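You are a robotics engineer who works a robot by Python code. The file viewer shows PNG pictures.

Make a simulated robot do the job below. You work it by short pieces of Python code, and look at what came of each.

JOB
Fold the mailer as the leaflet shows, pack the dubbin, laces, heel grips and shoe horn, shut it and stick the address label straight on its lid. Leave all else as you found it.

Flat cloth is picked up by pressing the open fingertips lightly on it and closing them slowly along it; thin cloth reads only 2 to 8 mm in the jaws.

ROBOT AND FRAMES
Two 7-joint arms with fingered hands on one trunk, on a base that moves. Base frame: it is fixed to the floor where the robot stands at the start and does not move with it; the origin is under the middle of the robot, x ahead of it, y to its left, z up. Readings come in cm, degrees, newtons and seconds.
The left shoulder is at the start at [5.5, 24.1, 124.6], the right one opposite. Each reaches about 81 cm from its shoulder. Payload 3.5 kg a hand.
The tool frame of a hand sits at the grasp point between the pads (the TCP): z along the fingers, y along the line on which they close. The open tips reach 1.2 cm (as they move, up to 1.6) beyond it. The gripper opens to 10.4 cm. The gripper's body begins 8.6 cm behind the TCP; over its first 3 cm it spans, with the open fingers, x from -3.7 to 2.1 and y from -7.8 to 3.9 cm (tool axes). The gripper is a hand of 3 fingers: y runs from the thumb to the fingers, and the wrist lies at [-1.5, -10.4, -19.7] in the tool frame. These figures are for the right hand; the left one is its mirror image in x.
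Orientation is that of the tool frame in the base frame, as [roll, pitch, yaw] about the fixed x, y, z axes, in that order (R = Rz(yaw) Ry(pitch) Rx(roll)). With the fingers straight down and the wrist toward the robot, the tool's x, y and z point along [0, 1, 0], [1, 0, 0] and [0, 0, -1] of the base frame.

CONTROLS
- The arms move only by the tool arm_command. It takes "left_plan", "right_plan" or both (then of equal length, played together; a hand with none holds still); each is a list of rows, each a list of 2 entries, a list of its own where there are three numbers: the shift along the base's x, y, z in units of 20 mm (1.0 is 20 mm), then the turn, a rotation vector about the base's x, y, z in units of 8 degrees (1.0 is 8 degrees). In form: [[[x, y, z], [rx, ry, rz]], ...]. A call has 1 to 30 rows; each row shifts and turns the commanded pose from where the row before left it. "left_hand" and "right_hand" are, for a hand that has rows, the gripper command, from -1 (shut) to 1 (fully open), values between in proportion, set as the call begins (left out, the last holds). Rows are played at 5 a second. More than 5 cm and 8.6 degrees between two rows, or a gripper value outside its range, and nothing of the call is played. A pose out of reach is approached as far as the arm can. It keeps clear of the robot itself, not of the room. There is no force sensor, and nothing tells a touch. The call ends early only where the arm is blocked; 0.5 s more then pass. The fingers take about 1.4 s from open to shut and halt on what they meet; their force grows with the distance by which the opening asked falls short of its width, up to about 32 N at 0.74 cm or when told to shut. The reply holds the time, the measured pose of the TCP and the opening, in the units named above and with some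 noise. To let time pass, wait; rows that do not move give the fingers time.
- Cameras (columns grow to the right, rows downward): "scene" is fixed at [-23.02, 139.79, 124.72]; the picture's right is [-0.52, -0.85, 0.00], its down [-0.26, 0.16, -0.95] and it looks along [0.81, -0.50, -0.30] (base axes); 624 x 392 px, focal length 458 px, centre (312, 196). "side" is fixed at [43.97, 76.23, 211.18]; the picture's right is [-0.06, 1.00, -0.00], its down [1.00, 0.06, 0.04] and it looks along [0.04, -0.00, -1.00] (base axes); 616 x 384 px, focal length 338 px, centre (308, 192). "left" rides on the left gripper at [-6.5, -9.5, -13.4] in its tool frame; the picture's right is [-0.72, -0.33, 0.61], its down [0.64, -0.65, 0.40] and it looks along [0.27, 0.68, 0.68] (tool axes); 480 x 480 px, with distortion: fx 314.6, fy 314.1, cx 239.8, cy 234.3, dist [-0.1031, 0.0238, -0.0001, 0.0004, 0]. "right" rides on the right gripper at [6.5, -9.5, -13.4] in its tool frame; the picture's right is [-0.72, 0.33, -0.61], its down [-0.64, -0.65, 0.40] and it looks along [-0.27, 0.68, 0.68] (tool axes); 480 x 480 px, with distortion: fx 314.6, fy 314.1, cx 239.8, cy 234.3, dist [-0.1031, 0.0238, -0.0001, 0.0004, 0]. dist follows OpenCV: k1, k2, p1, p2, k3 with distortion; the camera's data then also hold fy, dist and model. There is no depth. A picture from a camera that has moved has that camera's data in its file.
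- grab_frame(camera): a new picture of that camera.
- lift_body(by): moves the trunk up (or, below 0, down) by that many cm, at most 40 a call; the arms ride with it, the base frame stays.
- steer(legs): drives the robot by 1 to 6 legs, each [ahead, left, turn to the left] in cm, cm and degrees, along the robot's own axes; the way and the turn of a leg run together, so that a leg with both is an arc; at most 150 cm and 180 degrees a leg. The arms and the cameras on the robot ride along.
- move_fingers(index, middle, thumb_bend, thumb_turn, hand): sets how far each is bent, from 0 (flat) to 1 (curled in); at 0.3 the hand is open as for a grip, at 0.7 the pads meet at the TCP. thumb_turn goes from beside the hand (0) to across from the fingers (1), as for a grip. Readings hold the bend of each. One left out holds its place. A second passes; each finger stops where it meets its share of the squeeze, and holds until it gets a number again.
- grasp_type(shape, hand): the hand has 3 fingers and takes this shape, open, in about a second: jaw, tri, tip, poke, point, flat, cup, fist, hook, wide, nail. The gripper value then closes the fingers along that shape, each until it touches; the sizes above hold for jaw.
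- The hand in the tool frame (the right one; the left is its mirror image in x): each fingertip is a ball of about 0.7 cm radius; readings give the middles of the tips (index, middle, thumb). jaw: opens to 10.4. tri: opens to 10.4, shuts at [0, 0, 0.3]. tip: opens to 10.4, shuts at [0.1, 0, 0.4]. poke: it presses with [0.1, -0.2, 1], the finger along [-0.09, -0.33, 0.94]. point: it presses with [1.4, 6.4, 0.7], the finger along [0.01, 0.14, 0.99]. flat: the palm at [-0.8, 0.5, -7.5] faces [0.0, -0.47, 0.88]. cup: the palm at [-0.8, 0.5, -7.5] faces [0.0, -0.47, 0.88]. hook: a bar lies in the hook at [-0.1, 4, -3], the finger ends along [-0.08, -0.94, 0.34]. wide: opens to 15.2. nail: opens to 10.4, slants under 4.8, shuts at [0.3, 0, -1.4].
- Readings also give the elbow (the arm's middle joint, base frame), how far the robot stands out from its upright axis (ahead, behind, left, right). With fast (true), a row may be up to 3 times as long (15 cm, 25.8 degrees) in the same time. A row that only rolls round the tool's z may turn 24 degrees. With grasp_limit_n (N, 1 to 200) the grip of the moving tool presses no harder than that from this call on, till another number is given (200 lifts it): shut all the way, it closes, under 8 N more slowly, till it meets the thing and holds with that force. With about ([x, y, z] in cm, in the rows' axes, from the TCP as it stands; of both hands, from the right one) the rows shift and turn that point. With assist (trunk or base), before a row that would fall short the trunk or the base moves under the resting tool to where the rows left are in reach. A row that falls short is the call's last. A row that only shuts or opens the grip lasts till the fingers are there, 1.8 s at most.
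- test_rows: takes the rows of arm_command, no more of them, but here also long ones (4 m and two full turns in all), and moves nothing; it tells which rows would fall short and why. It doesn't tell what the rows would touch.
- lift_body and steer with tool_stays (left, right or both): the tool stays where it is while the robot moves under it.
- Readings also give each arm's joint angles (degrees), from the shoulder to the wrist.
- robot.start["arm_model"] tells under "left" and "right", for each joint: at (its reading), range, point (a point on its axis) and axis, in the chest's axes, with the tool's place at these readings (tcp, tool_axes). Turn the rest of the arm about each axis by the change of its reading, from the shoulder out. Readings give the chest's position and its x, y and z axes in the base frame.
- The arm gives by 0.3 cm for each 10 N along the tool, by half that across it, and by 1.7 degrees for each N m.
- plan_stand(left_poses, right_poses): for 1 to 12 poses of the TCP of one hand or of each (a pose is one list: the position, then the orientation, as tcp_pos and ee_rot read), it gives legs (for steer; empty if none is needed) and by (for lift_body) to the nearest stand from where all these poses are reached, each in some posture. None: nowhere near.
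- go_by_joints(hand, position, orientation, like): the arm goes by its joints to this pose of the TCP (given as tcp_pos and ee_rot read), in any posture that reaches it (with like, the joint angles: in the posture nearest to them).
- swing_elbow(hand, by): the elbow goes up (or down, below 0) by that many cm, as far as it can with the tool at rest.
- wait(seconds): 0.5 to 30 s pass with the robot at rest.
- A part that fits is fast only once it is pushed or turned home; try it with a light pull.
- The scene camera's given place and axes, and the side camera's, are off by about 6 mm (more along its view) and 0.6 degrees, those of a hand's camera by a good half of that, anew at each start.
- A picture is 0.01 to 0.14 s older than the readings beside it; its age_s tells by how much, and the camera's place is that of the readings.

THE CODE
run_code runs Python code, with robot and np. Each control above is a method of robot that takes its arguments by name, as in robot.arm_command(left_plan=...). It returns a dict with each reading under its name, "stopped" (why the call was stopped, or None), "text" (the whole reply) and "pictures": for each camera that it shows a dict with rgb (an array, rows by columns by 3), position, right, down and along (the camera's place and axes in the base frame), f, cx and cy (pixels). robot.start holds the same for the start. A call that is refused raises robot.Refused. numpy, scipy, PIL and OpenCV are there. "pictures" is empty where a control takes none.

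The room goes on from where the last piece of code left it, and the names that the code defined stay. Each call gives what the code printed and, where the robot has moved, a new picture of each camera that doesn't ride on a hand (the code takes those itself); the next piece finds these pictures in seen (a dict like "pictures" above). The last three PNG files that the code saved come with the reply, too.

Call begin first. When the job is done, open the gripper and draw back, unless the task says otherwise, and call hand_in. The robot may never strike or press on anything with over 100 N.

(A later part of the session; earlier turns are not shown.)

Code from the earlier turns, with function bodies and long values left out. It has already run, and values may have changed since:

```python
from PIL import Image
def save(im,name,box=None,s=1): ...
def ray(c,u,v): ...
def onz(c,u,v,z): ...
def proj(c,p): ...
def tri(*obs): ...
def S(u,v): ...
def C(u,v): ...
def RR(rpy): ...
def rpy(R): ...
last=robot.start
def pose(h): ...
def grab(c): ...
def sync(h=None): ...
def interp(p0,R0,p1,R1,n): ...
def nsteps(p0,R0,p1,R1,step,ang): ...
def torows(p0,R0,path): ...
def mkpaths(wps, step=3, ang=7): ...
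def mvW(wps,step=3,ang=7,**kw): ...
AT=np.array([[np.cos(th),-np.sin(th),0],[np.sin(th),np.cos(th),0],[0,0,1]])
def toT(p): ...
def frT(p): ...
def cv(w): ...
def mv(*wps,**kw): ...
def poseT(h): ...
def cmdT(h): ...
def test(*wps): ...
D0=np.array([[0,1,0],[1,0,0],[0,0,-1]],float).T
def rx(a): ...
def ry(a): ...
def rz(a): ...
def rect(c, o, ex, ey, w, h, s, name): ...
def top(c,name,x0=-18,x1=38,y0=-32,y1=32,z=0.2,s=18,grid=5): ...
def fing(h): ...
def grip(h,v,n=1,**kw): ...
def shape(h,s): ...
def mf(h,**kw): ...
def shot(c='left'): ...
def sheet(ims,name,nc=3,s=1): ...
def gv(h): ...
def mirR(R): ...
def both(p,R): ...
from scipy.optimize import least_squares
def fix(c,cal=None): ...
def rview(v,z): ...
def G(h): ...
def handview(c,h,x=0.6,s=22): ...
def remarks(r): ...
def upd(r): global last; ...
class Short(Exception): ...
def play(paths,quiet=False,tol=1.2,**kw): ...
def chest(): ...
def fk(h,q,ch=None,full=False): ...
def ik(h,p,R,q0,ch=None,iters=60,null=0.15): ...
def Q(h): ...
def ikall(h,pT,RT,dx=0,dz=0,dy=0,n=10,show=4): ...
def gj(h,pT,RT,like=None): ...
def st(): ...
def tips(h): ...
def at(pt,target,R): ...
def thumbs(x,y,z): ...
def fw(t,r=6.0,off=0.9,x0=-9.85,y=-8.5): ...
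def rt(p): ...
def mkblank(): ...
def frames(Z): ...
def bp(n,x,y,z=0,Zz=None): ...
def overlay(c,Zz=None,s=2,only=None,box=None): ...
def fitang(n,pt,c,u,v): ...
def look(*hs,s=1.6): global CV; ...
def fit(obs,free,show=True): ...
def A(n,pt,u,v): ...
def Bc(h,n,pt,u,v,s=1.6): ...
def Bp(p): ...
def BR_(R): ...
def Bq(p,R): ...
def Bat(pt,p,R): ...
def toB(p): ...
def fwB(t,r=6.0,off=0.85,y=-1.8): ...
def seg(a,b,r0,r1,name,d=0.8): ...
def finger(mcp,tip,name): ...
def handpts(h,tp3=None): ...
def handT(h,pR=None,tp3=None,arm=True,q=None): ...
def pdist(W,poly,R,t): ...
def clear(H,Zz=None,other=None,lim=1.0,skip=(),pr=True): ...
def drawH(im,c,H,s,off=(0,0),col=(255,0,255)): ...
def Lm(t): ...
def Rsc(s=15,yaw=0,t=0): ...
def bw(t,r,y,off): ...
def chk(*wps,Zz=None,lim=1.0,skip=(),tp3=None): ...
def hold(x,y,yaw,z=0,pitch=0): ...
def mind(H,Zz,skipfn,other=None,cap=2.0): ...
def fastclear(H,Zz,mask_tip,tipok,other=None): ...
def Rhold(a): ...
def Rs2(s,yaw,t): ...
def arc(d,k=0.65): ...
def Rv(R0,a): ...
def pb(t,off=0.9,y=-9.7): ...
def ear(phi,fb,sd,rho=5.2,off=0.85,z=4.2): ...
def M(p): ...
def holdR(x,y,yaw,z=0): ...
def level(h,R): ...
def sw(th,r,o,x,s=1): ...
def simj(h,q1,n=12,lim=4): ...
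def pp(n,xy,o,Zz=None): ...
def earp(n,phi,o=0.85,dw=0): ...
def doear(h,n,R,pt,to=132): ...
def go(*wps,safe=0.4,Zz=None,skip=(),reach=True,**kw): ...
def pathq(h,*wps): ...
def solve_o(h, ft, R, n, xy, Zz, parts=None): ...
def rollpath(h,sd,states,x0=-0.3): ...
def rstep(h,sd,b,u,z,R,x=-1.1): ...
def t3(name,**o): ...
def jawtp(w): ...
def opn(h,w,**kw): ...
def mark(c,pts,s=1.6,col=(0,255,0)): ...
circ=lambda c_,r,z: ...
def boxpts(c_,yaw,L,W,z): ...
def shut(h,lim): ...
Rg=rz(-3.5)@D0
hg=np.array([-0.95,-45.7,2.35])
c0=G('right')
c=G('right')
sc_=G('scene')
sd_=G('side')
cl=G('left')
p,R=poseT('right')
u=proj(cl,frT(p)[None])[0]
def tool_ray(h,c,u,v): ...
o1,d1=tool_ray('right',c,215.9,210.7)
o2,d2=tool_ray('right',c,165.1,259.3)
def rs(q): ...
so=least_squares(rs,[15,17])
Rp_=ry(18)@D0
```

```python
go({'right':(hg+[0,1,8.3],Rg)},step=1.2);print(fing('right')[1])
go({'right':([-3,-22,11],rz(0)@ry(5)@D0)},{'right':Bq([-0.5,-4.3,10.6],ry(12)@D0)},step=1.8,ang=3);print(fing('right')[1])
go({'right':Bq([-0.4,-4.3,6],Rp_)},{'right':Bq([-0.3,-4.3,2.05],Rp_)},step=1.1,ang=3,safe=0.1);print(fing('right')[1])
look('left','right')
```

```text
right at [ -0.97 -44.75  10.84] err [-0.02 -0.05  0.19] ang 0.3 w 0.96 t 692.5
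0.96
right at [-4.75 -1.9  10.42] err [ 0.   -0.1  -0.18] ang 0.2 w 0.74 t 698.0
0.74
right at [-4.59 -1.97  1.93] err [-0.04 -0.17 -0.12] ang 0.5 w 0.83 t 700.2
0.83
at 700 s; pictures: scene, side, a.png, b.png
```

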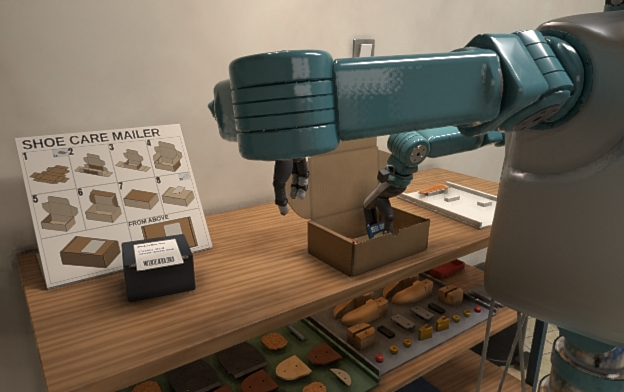

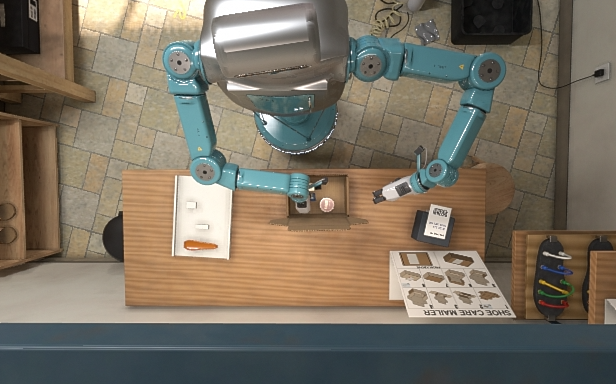

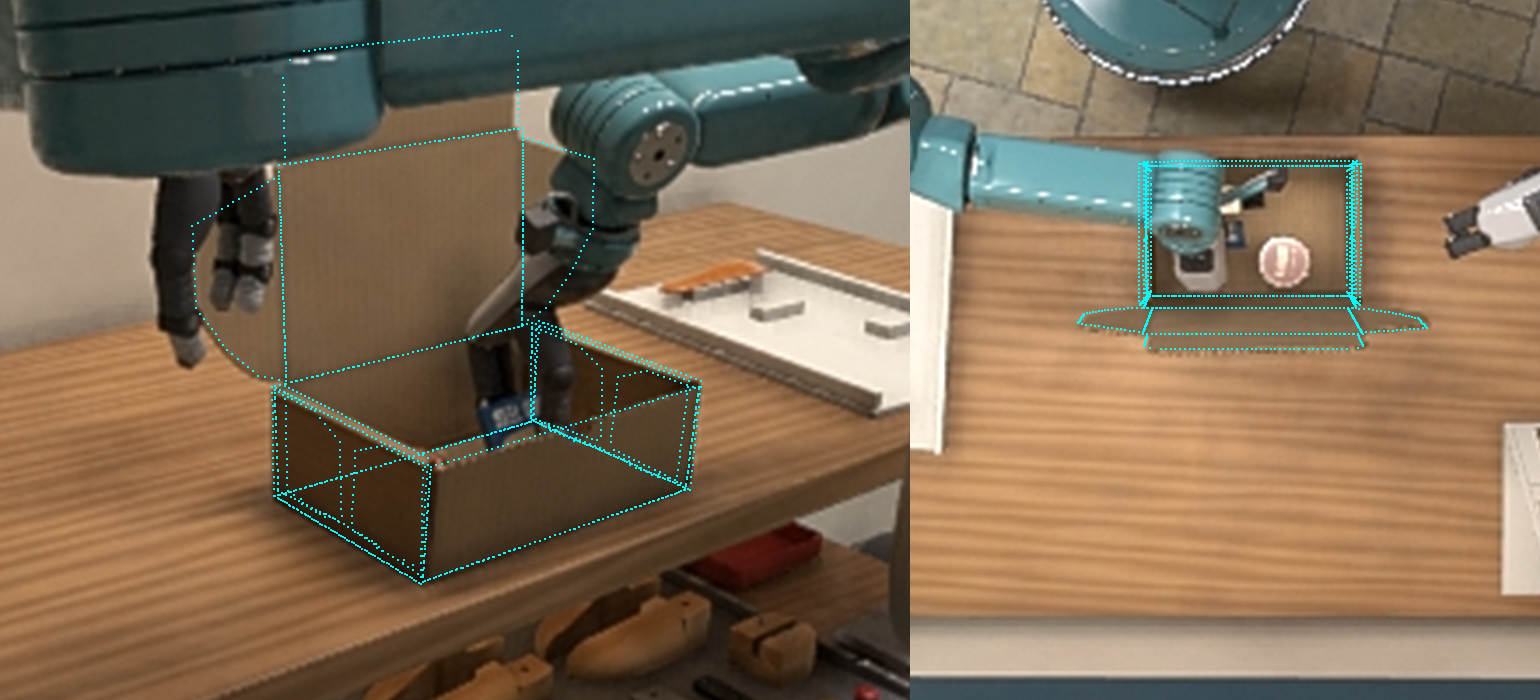

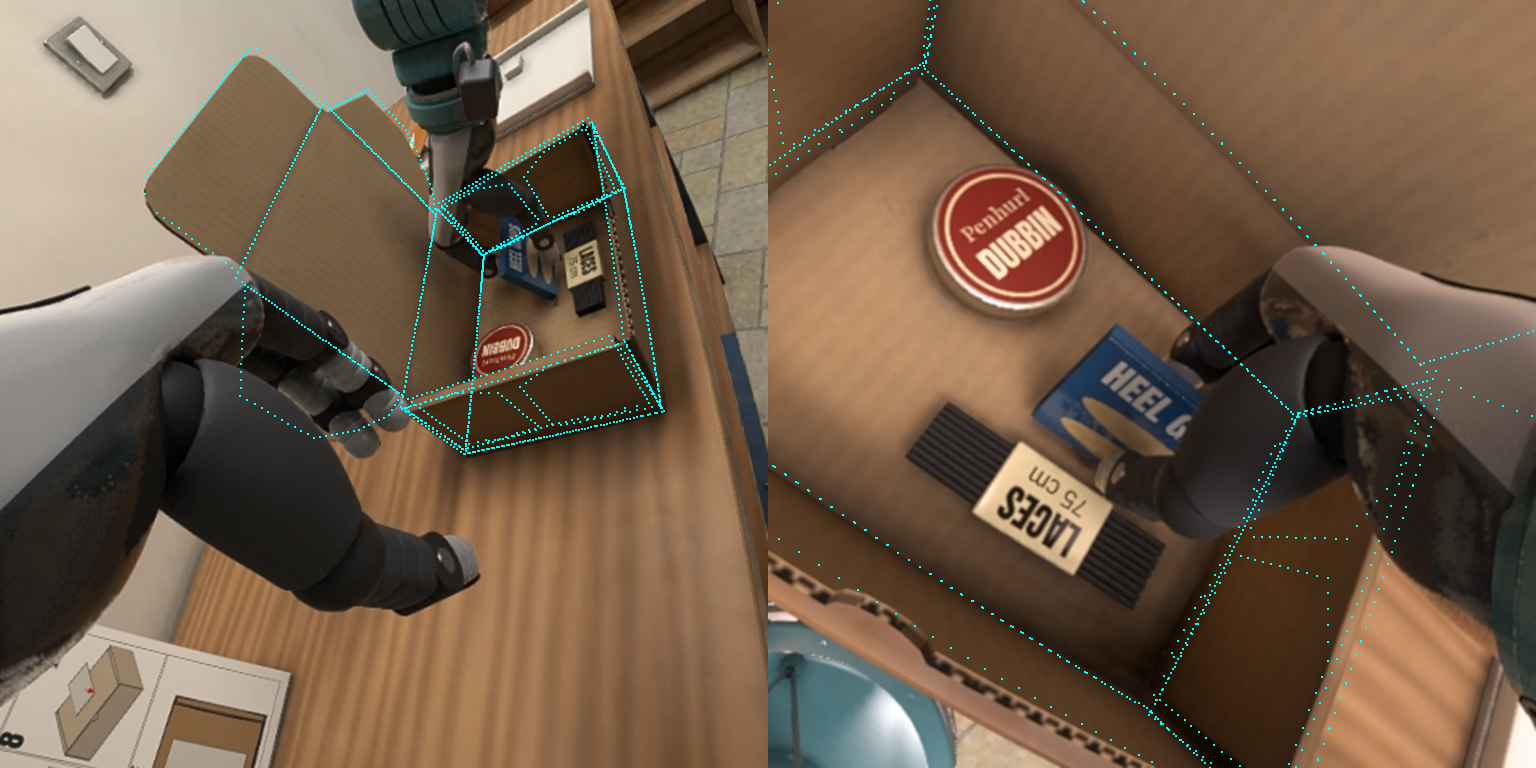

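```python
opn('right',2.4);upd(robot.wait(seconds=0.6))
mv({'right':Bq([-0.1,-4.3,2.5],ry(8)@D0)},step=0.6,ang=3)
opn('right',6.6);upd(robot.wait(seconds=0.8));print(fing('right'))
clear(handT('right'),lim=1)
look('left','right')
```

```text
right at [-4.51 -1.98  2.53] err [-0.16 -0.18  0.03] ang 0.1 w 2.31 t 703.6
('jaw', 6.46, [0.45, 0.45, 0.46, 1.0], [[0.56, 3.97, 0.35], [-1.07, 3.89, 0.33], [-0.05, -4.18, 0.3]])
    {'idxT/floor': 0.7, 'midT/floor': 0.7, 'th2/F': 0.8, 'idxT/table': 0.9, 'thT/F': 1.0, 'midT/table': 1.0}
at 706 s; pictures: scene, side, a.png, b.png
```

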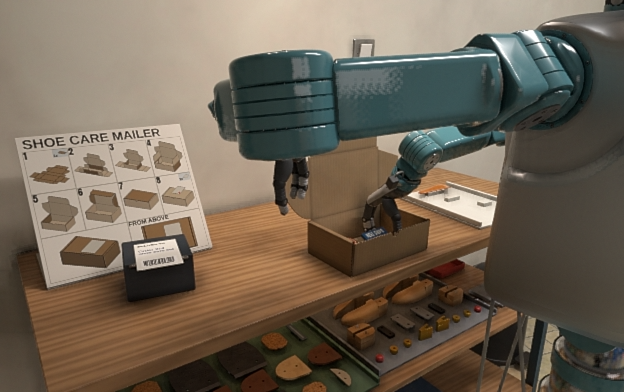

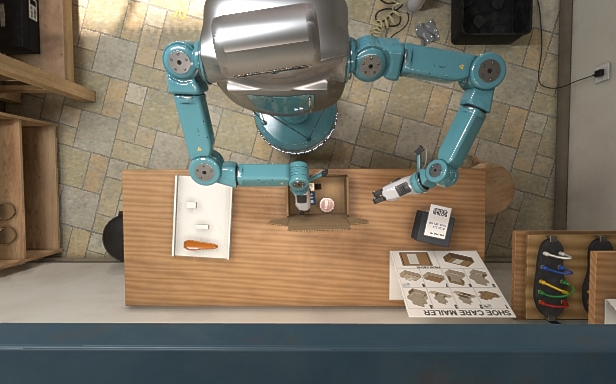

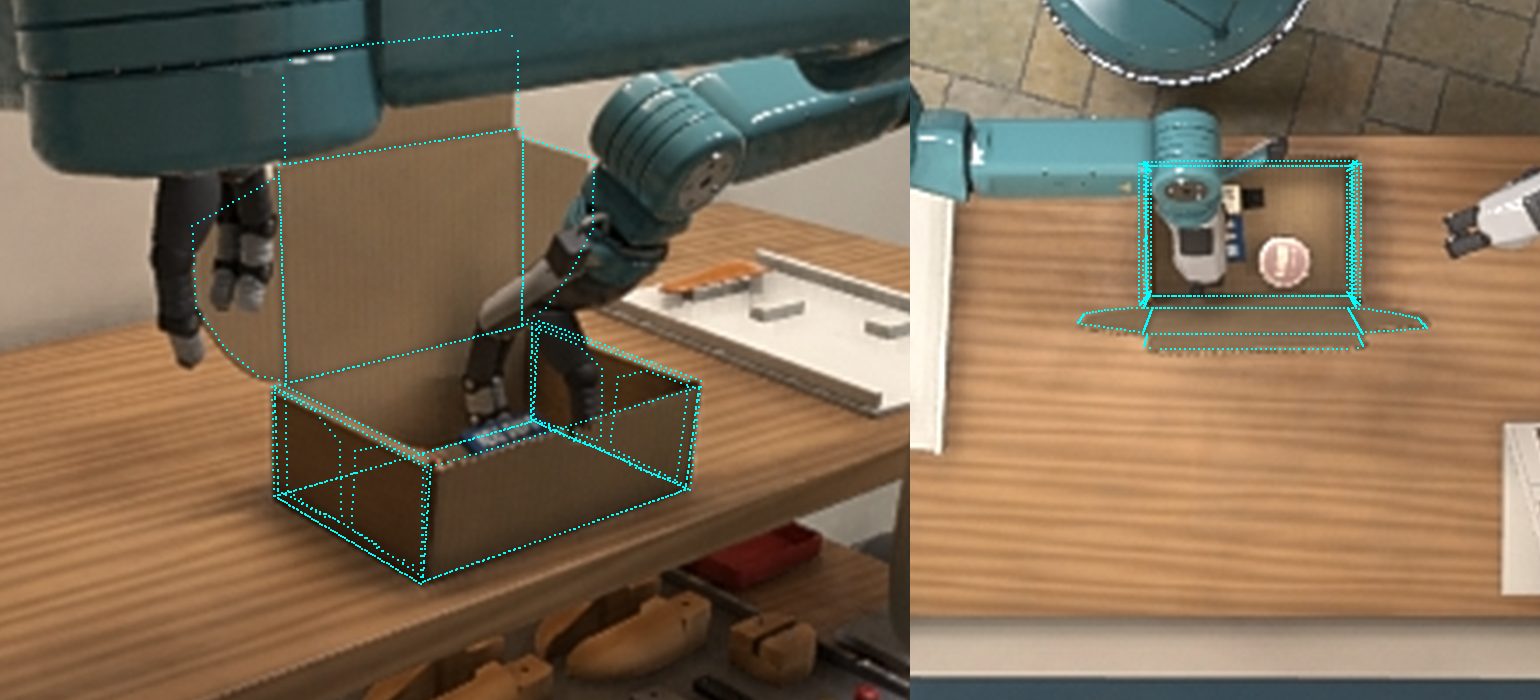

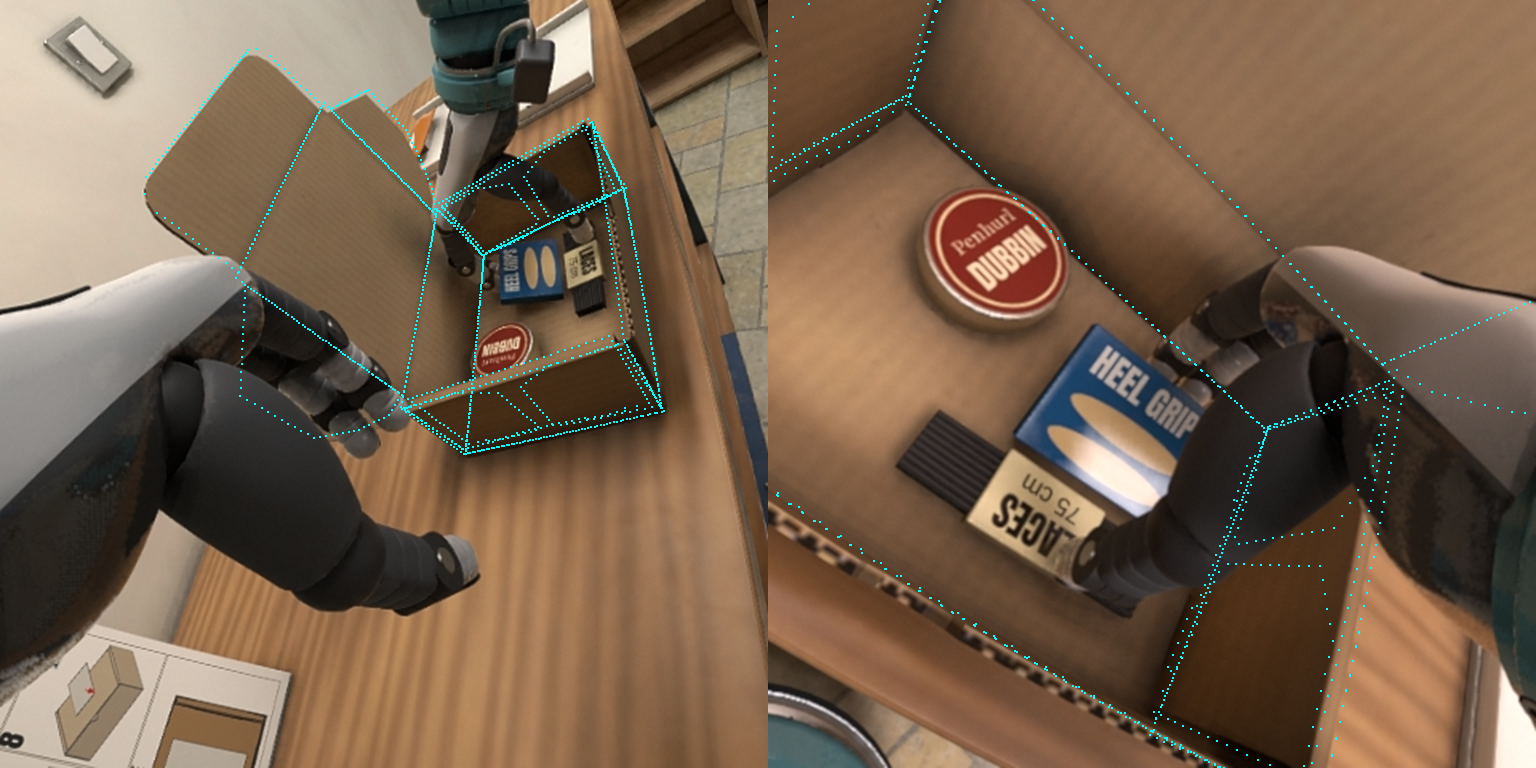

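```python
go({'right':Bq([0.1,-4.3,6],ry(6)@D0)},{'right':Bq([0.1,-4.3,10.5],ry(3)@D0)},step=1.2,safe=0.1)
BV=G('right')
go({'right':([-3,-24,11],D0)},{'right':([8,-42,9],rz(-3)@D0)})
shape('right','nail');opn('right',4.5,grasp_limit_n=200);upd(robot.wait(seconds=0.8));print(fing('right'))
Rg=rz(-3)@D0
nm_=(np.array(last['right_fingertips'][0])+np.array(last['right_fingertips'][2]))/2
horn=np.array([14.85,-42.4,2.0])
go({'right':at(nm_,horn+[0,0,3.2],Rg)});TV=[G('right')];st()
go({'right':at(nm_,horn+[-2,-3,3.5],rz(25)@ry(-20)@D0)});TV.append(G('right'))
go({'right':at(nm_,horn+[0,-6,4],rz(55)@ry(0)@D0)});TV.append(G('right'))
Image.fromarray(np.hstack([np.array(Image.fromarray(c['rgb']).resize((768,768),Image.LANCZOS)) for c in TV[0:2]])).save('a.png')
Image.fromarray(np.hstack([np.array(Image.fromarray(c['rgb']).resize((768,768),Image.LANCZOS)) for c in [TV[2],BV]])).save('b.png')
```

```text
right at [-4.14 -1.97 10.44] err [ 0.01 -0.17 -0.06] ang 0.3 w 6.46 t 707.4
right at [  8.1  -42.11   9.06] err [ 0.1  -0.11  0.06] ang 0.3 w 6.5 t 711.2
('nail', 4.51, [0.62, 0.93, 0.4, 1.0], [[0.12, 2.95, -1.41], [-0.93, -0.4, -4.65], [0.06, -3.03, -1.5]])
right at [ 14.97 -42.62   3.91] err [ 0.09 -0.13  0.16] ang 0.3 w 4.51 t 715.9
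base [6.96, 64.98, 3.3] chest [-44.2   -8.55  39.82] [-31.1, 44.3]
left [-6.68 24.48 17.11] [ 57.1  87.6 -58.6 111.7 121.1 -48.5 -52. ] elbow [-38.28  45.67  38.51]
right [ 14.97 -42.62   3.91] [ 78.6  46.9 -91.1  71.2  57.3 -42.1  43.3] elbow [-20.64 -52.41  32.35]
right at [ 13.23 -45.27   4.16] err [-0.15 -0.02  0.01] ang 0.4 w 4.51 t 717.4
TOO CLOSE {'right reach': (np.float64(1.8), 3, array([ 80.,  26., -63.,   2., 108., -72., -91.]))}
Traceback (most recent call last):
  File "code171", line 10, in <module>
    go({'right':at(nm_,horn+[0,-6,4],rz(55)@ry(0)@D0)});TV.append(G('right'))
    ~~^^^^^^^^^^^^^^^^^^^^^^^^^^^^^^^^^^^^^^^^^^^^^^^^^
  File "code120", line 14, in go
    if worst: print('TOO CLOSE',worst);raise Short('clearance')
                                       ^^^^^^^^^^^^^^^^^^^^^^^^
Short: clearance
at 717 s; pictures: scene, side
```

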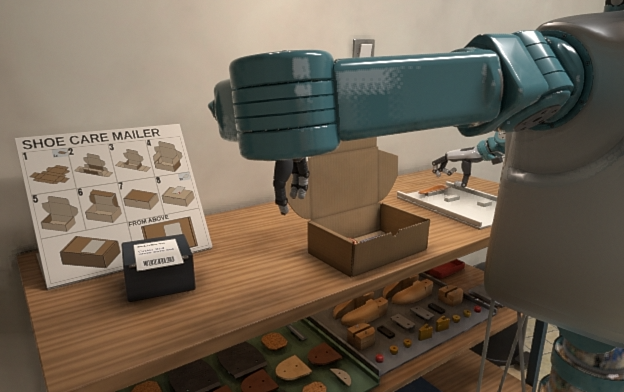

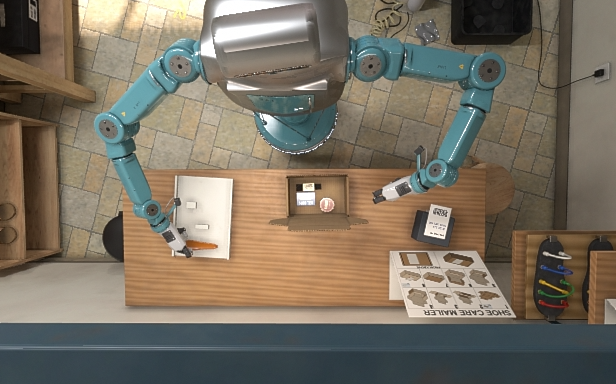

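```python
go({'right':at(nm_,horn+[-3,-6,7],rz(38)@ry(5)@D0)});TV.append(G('right'))
Image.fromarray(np.hstack([np.array(Image.fromarray(c['rgb']).resize((768,768),Image.LANCZOS)) for c in TV[0:2]])).save('a.png')
Image.fromarray(np.hstack([np.array(Image.fromarray(c['rgb']).resize((768,768),Image.LANCZOS)) for c in [TV[2],BV]])).save('b.png')
```

```text
right at [ 11.74 -48.74   7.46] err [-0.1  -0.22 -0.09] ang 0.2 w 4.51 t 718.9
at 719 s; pictures: scene, side, a.png, b.png
```

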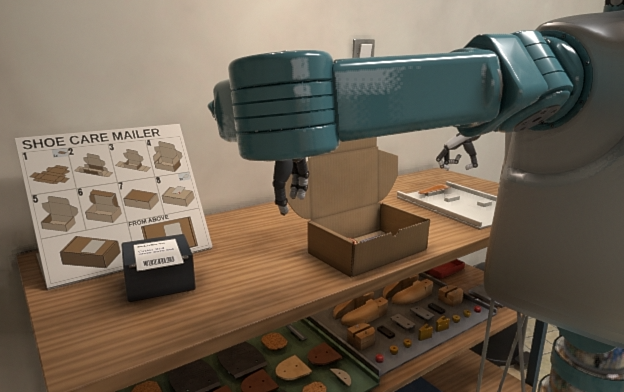

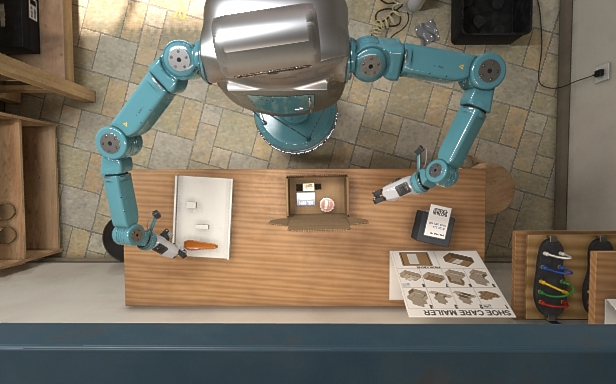

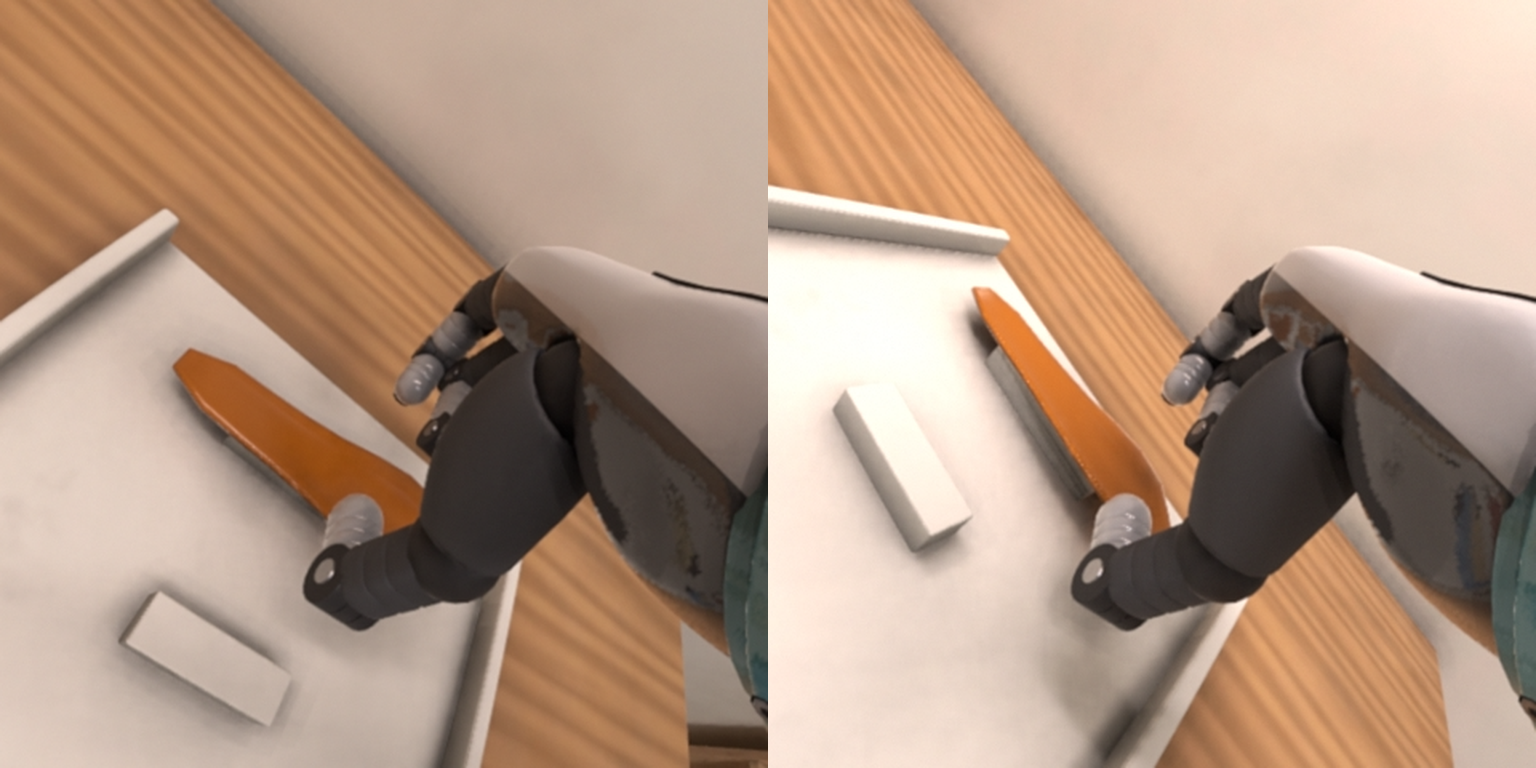

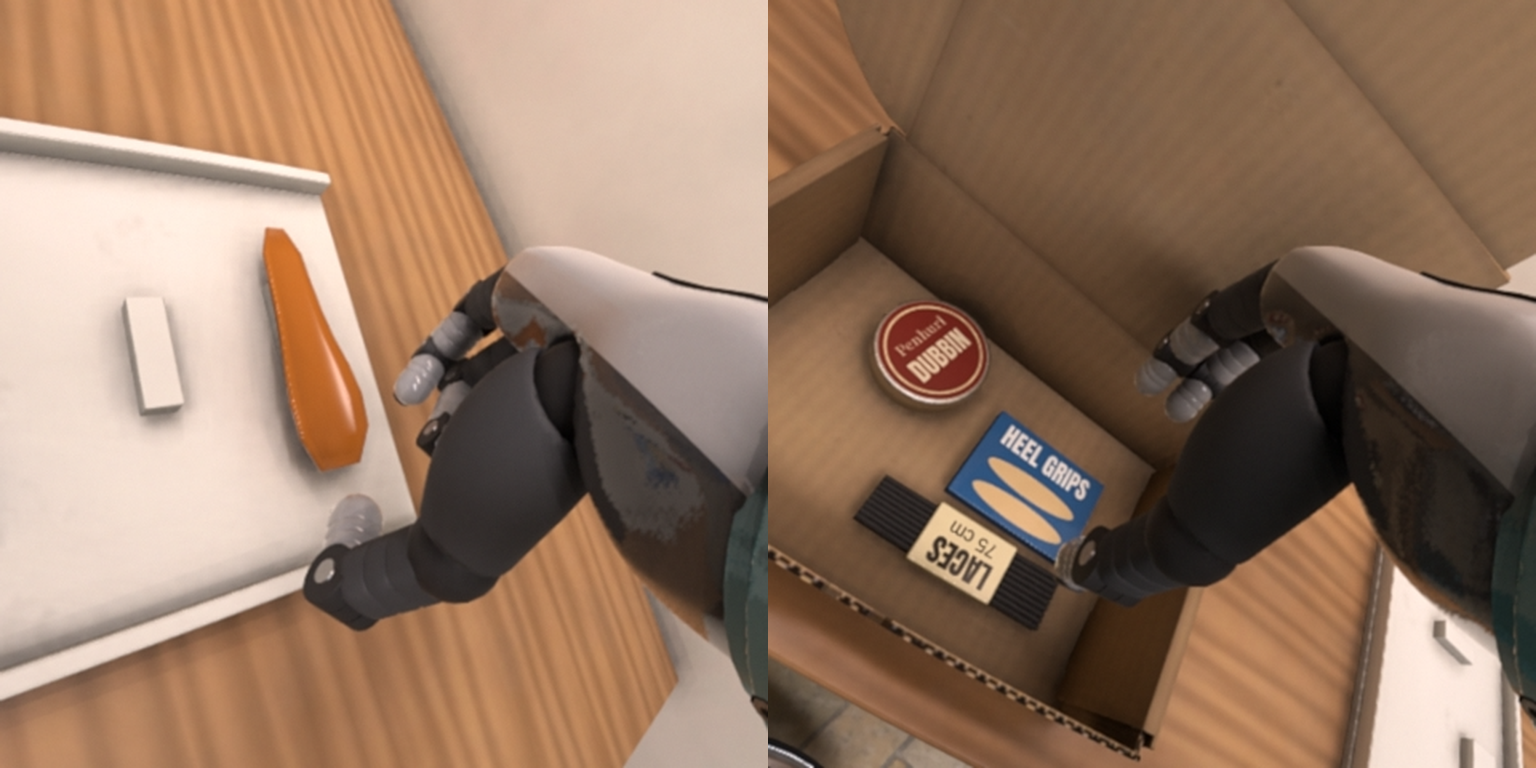

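```python
t3('n1',v0=(173,367),v1=(974,290),v2=(267,229));t3('n2',v0=(190,349),v1=(988,288),v2=(282,229))
t3('blk',v0=(158,591),v1=(888,384),v2=(161,297));t3('blk',v0=(124,637),v1=(848,389),v2=(127,298));t3('blk bottom',v0=(119,641),v1=(834,410),v2=(122,311))
t3('stand',v0=(223,441),v1=(986,362));t3('tray',v0=(171,243),v1=(997,257),v2=(321,195));t3('corner',v0=(192,402),v1=(980,315),v2=(263,257))
for z in(1.8,2.3):
    ims=[np.array(top(c,None,11,19,-50,-34,z=z,s=32,grid=1)) for c in TV]
    if z==1.8: row=np.hstack(ims)
Image.fromarray(np.vstack([row,np.hstack(ims)])).save('a.png')
```

```text
n1 [ 14.42 -35.65   2.08] [0.04, 0.09, 0.08]
n2 [ 15.27 -35.67   2.2 ] [0.08, 0.15, 0.07]
blk [  8.25 -39.17   1.82] [0.06, 0.11, 0.06]
blk [  6.88 -39.07   1.81] [0.02, 0.05, 0.06]
blk bottom [  6.81 -39.16   0.86] [0.01, 0.09, 0.09]
stand [ 13.71 -38.55   1.01] [0.08, 0.08]
tray [ 19.64 -32.3    0.99] [0.11, 0.18, 0.13]
corner [ 13.96 -36.93   1.78] [0.05, 0.18, 0.2]
at 719 s; pictures: a.png
```

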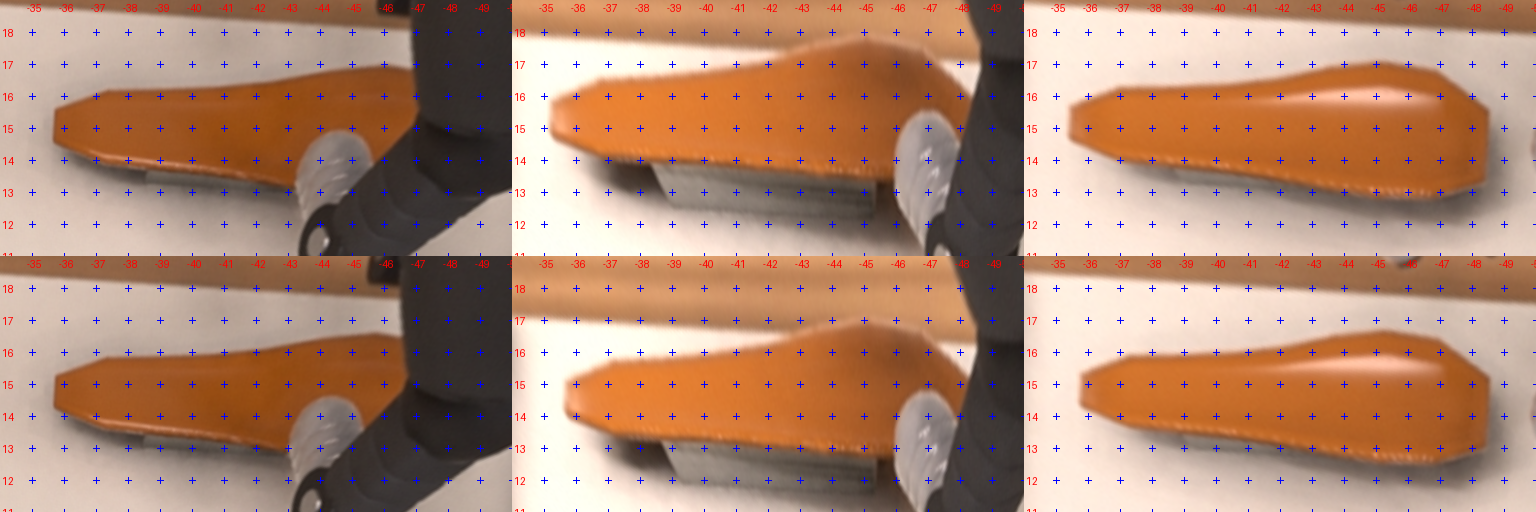

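```python
horn=np.array([14.62,-42.35,2.35])
go({'right':at(nm_,horn+[0,0,4],Rg)},{'right':at(nm_,horn+[0,0,1.5],Rg)},step=2)
mv({'right':at(nm_,horn,Rg)},step=0.6);print(tips('right').round(2).tolist())
c0=G('right')
shut('right',6)
c1=G('right')
mv({'right':at(nm_,horn+[0,0,1.6],Rg)},step=0.6)
for k in range(2): upd(robot.wait(seconds=2));print(fing('right')[1],fing('right')[3])
c=G('right');Image.fromarray(np.hstack([k['rgb'][170:430,70:330] for k in(c0,c1,c)])).resize((1560,520),Image.LANCZOS).save('a.png')
sc_=G('scene');Image.fromarray(sc_['rgb'][150:220,400:490]).resize((900,700),Image.LANCZOS).save('b.png')
```

```text
right at [ 14.72 -42.47   2.41] err [ 0.07 -0.02  0.02] ang 0.4 w 4.51 t 720.9
right at [ 14.6  -42.6    0.79] err [-0.05 -0.16 -0.1 ] ang 0.4 w 4.51 t 722.0
[[17.55, -42.64, 2.21], [14.15, -43.54, 5.43], [11.58, -42.4, 2.29]]
shut ('nail', 0.87, [0.74, 0.99, 0.5, 1.0], [[0.32, 1.12, -1.24], [-0.92, -0.37, -5.63], [0.34, -1.51, -1.45]])
right at [ 14.55 -42.59   2.3 ] err [-0.1  -0.14 -0.2 ] ang 0.4 w 0.78 t 725.8
0.78 [[0.46, 1.0, -1.27], [-0.91, -0.35, -5.92], [0.3, -1.66, -1.35]]
0.78 [[0.46, 1.0, -1.27], [-0.91, -0.35, -5.92], [0.3, -1.66, -1.35]]
at 730 s; pictures: scene, side, a.png, b.png
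```

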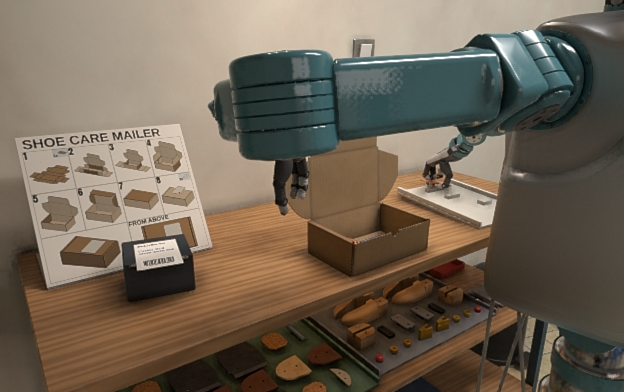

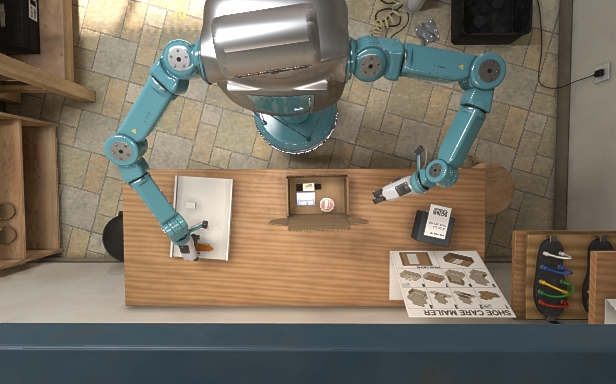

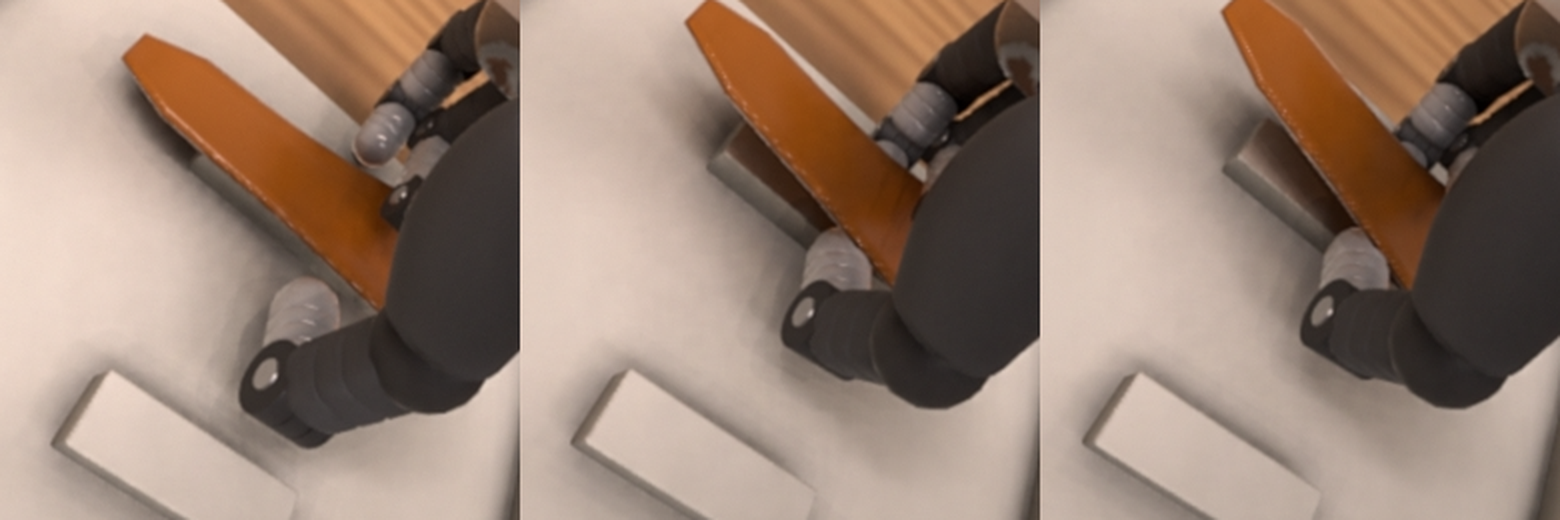

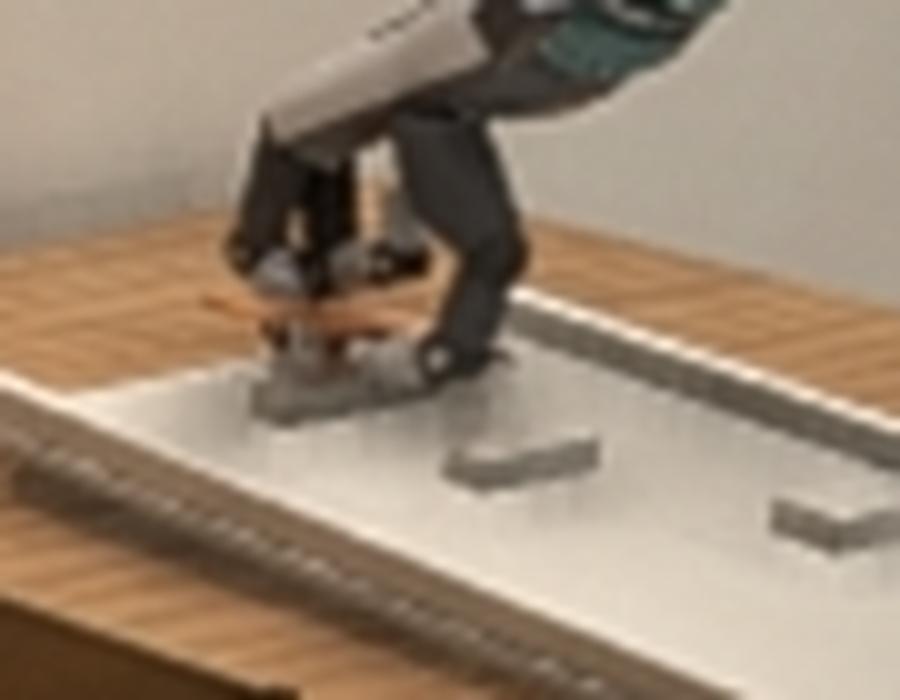

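```python
mv({'right':at(nm_,horn+[0,0,0.05],Rg)},step=0.4)
c0=G('right')
opn('right',2.2);upd(robot.wait(seconds=0.5));print(fing('right'))
c1=G('right')
opn('right',4.5);upd(robot.wait(seconds=0.8));print(fing('right'))
c=G('right');Image.fromarray(np.hstack([k['rgb'][170:430,70:330] for k in(c0,c1,c)])).resize((1560,520),Image.LANCZOS).save('a.png')
sc_=G('scene');Image.fromarray(sc_['rgb'][150:220,400:490]).resize((900,700),Image.LANCZOS).save('b.png')
```

```text
right at [ 14.62 -42.6    1.11] err [-0.03 -0.16  0.17] ang 0.5 w 0.81 t 730.8
('nail', 2.26, [0.72, 0.93, 0.5, 1.0], [[0.37, 1.95, -1.23], [-0.99, -0.39, -4.83], [0.26, -1.92, -1.43]])
('nail', 4.53, [0.62, 0.93, 0.4, 1.0], [[0.08, 2.91, -1.41], [-0.99, -0.39, -4.83], [0.06, -3.23, -1.48]])
at 735 s; pictures: scene, side, a.png, b.png
```

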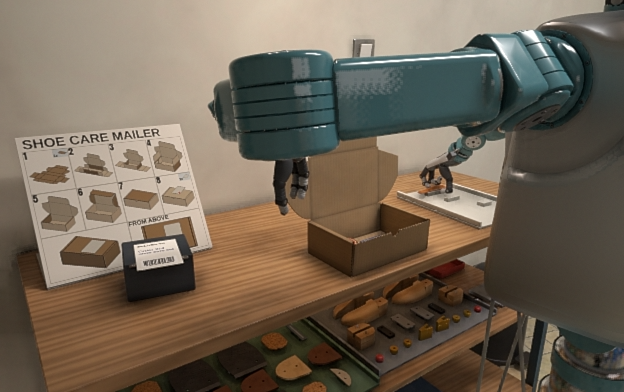

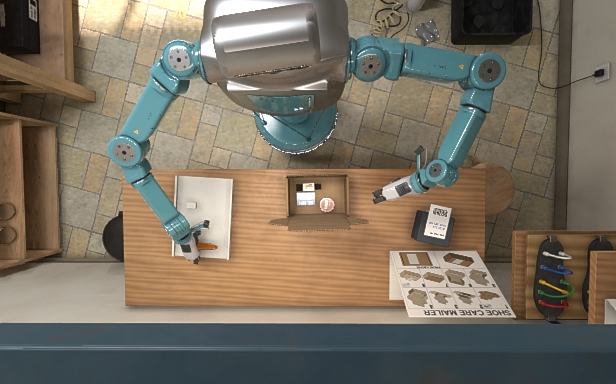

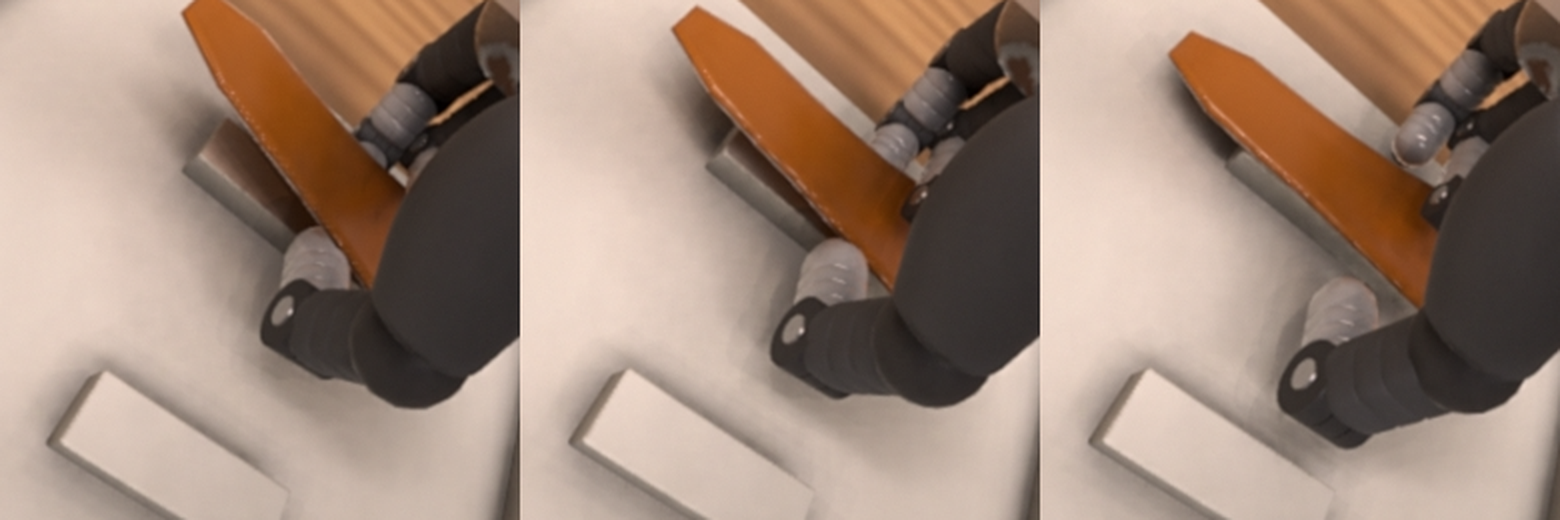

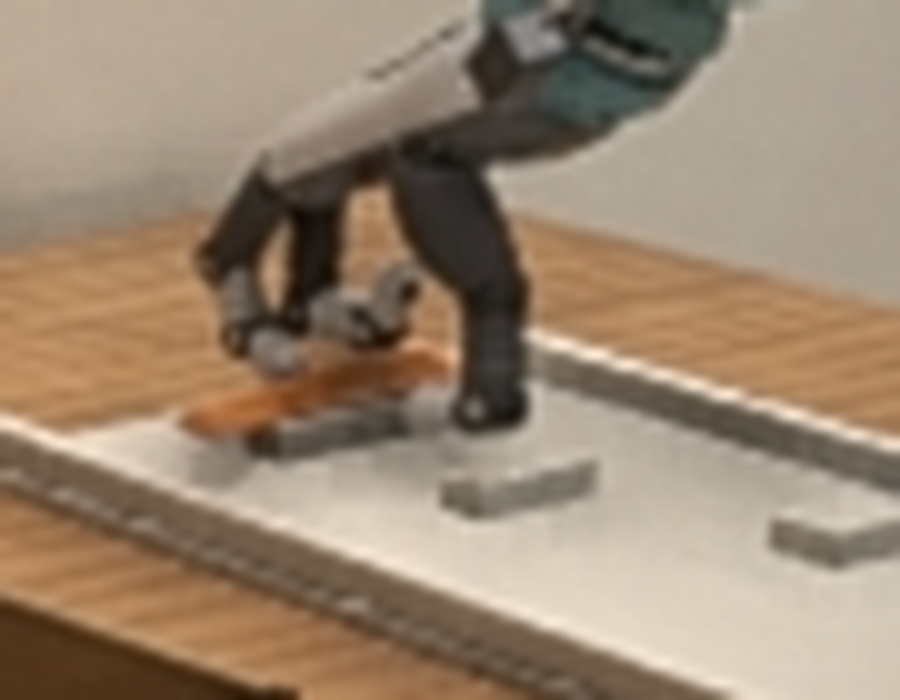

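```python
horn=np.array([14.5,-42.25,2.95])
mv({'right':at(nm_,horn,Rg)},step=0.4);print(tips('right').round(2).tolist())
c0=G('right')
opn('right',1.9,grasp_limit_n=5)
for k in range(3): upd(robot.wait(seconds=0.5));print(fing('right')[1],fing('right')[3])
c=G('right');Image.fromarray(np.hstack([k['rgb'][170:430,70:330] for k in(c0,c)])).resize((1560,780),Image.LANCZOS).save('a.png')
sc_=G('scene');Image.fromarray(sc_['rgb'][150:220,400:490]).resize((900,700),Image.LANCZOS).save('b.png')
```

```text
right at [ 14.65 -42.54   1.53] err [ 0.11 -0.2   0.03] ang 0.4 w 4.53 t 735.3
[[17.55, -42.62, 2.95], [14.2, -43.54, 6.35], [11.42, -42.33, 3.0]]
1.87 [[0.35, 1.32, -1.39], [-0.87, -0.32, -5.65], [0.23, -1.94, -1.47]]
1.65 [[0.24, 1.3, -1.3], [-0.9, -0.44, -5.49], [0.22, -1.86, -1.52]]
1.72 [[0.32, 1.43, -1.28], [-0.84, -0.45, -5.08], [0.26, -2.09, -1.54]]
at 738 s; pictures: scene, side, a.png, b.png
```

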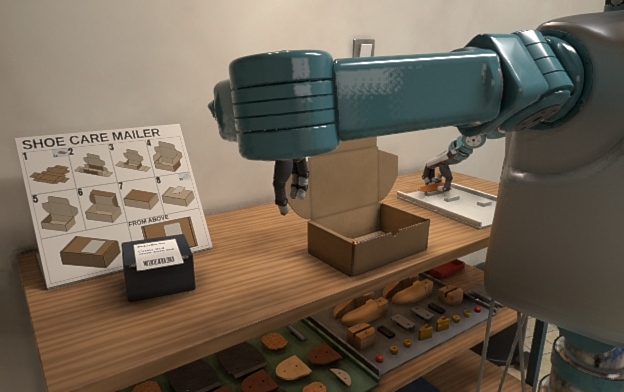

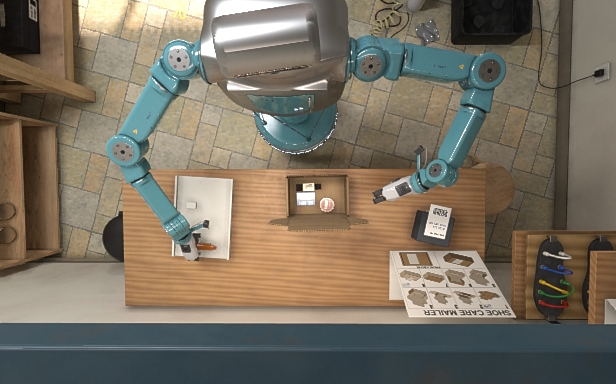

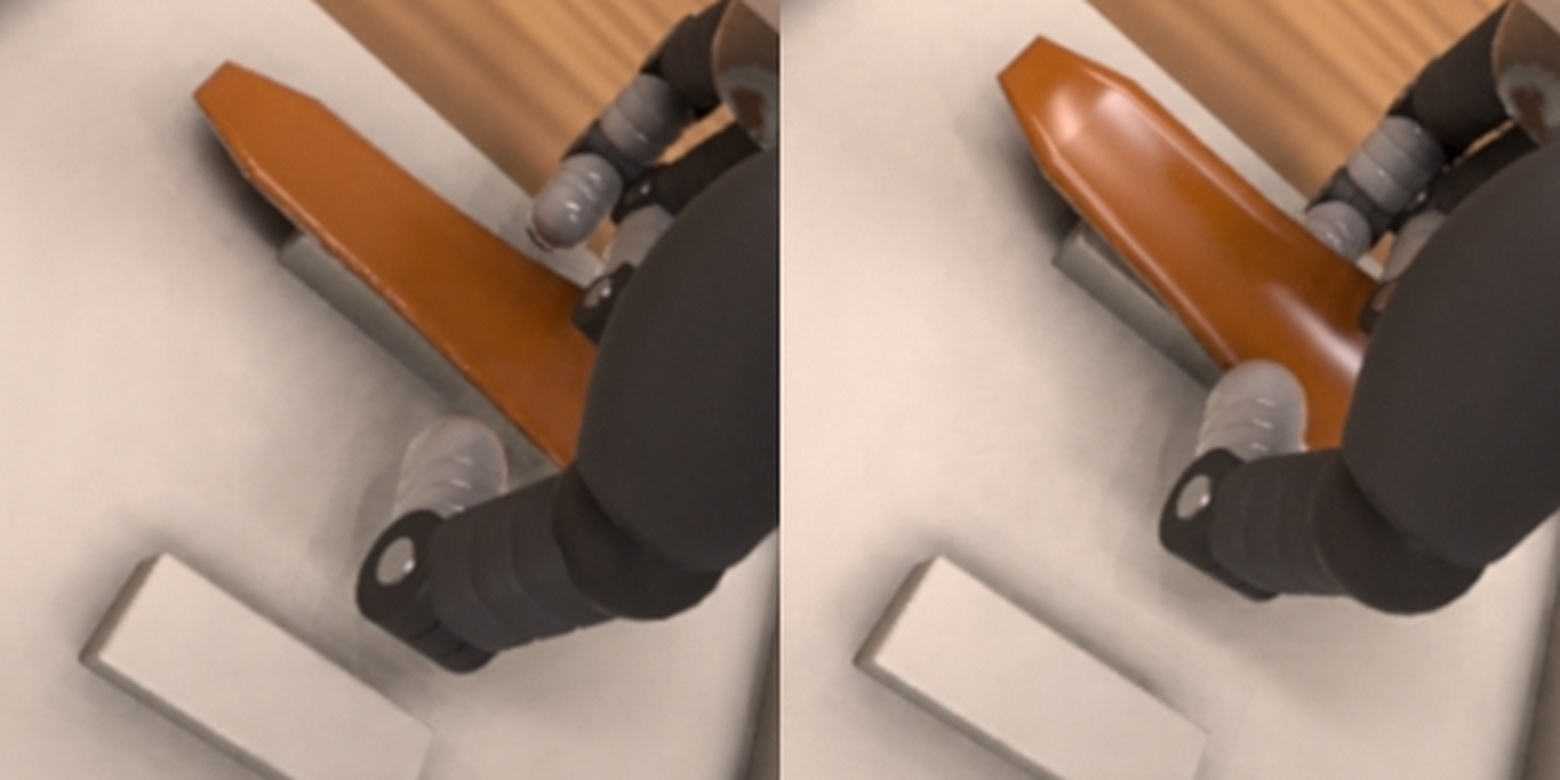

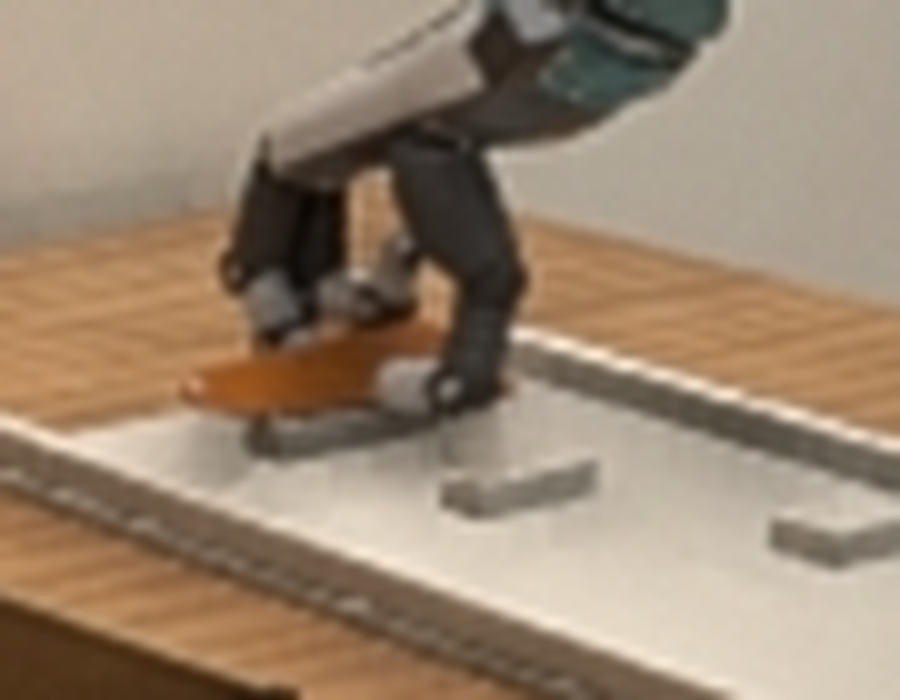

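```python
opn('right',0.9,grasp_limit_n=5);upd(robot.wait(seconds=0.8));print(fing('right')[1],fing('right')[3])
c0=G('right')
shut('right',6)
c=G('right');Image.fromarray(np.hstack([k['rgb'][170:430,70:330] for k in(c0,c)])).resize((1560,780),Image.LANCZOS).save('a.png')
sc_=G('scene');Image.fromarray(sc_['rgb'][150:220,400:490]).resize((900,700),Image.LANCZOS).save('b.png')
```

```text
1.37 [[0.27, 1.23, -1.28], [-0.85, -0.16, -5.71], [0.2, -1.79, -1.42]]
shut ('nail', 1.31, [0.74, 1.0, 0.5, 1.0], [[0.27, 1.23, -1.28], [-0.92, -0.21, -5.93], [0.27, -1.69, -1.33]])
at 741 s; pictures: scene, side, a.png, b.png
```

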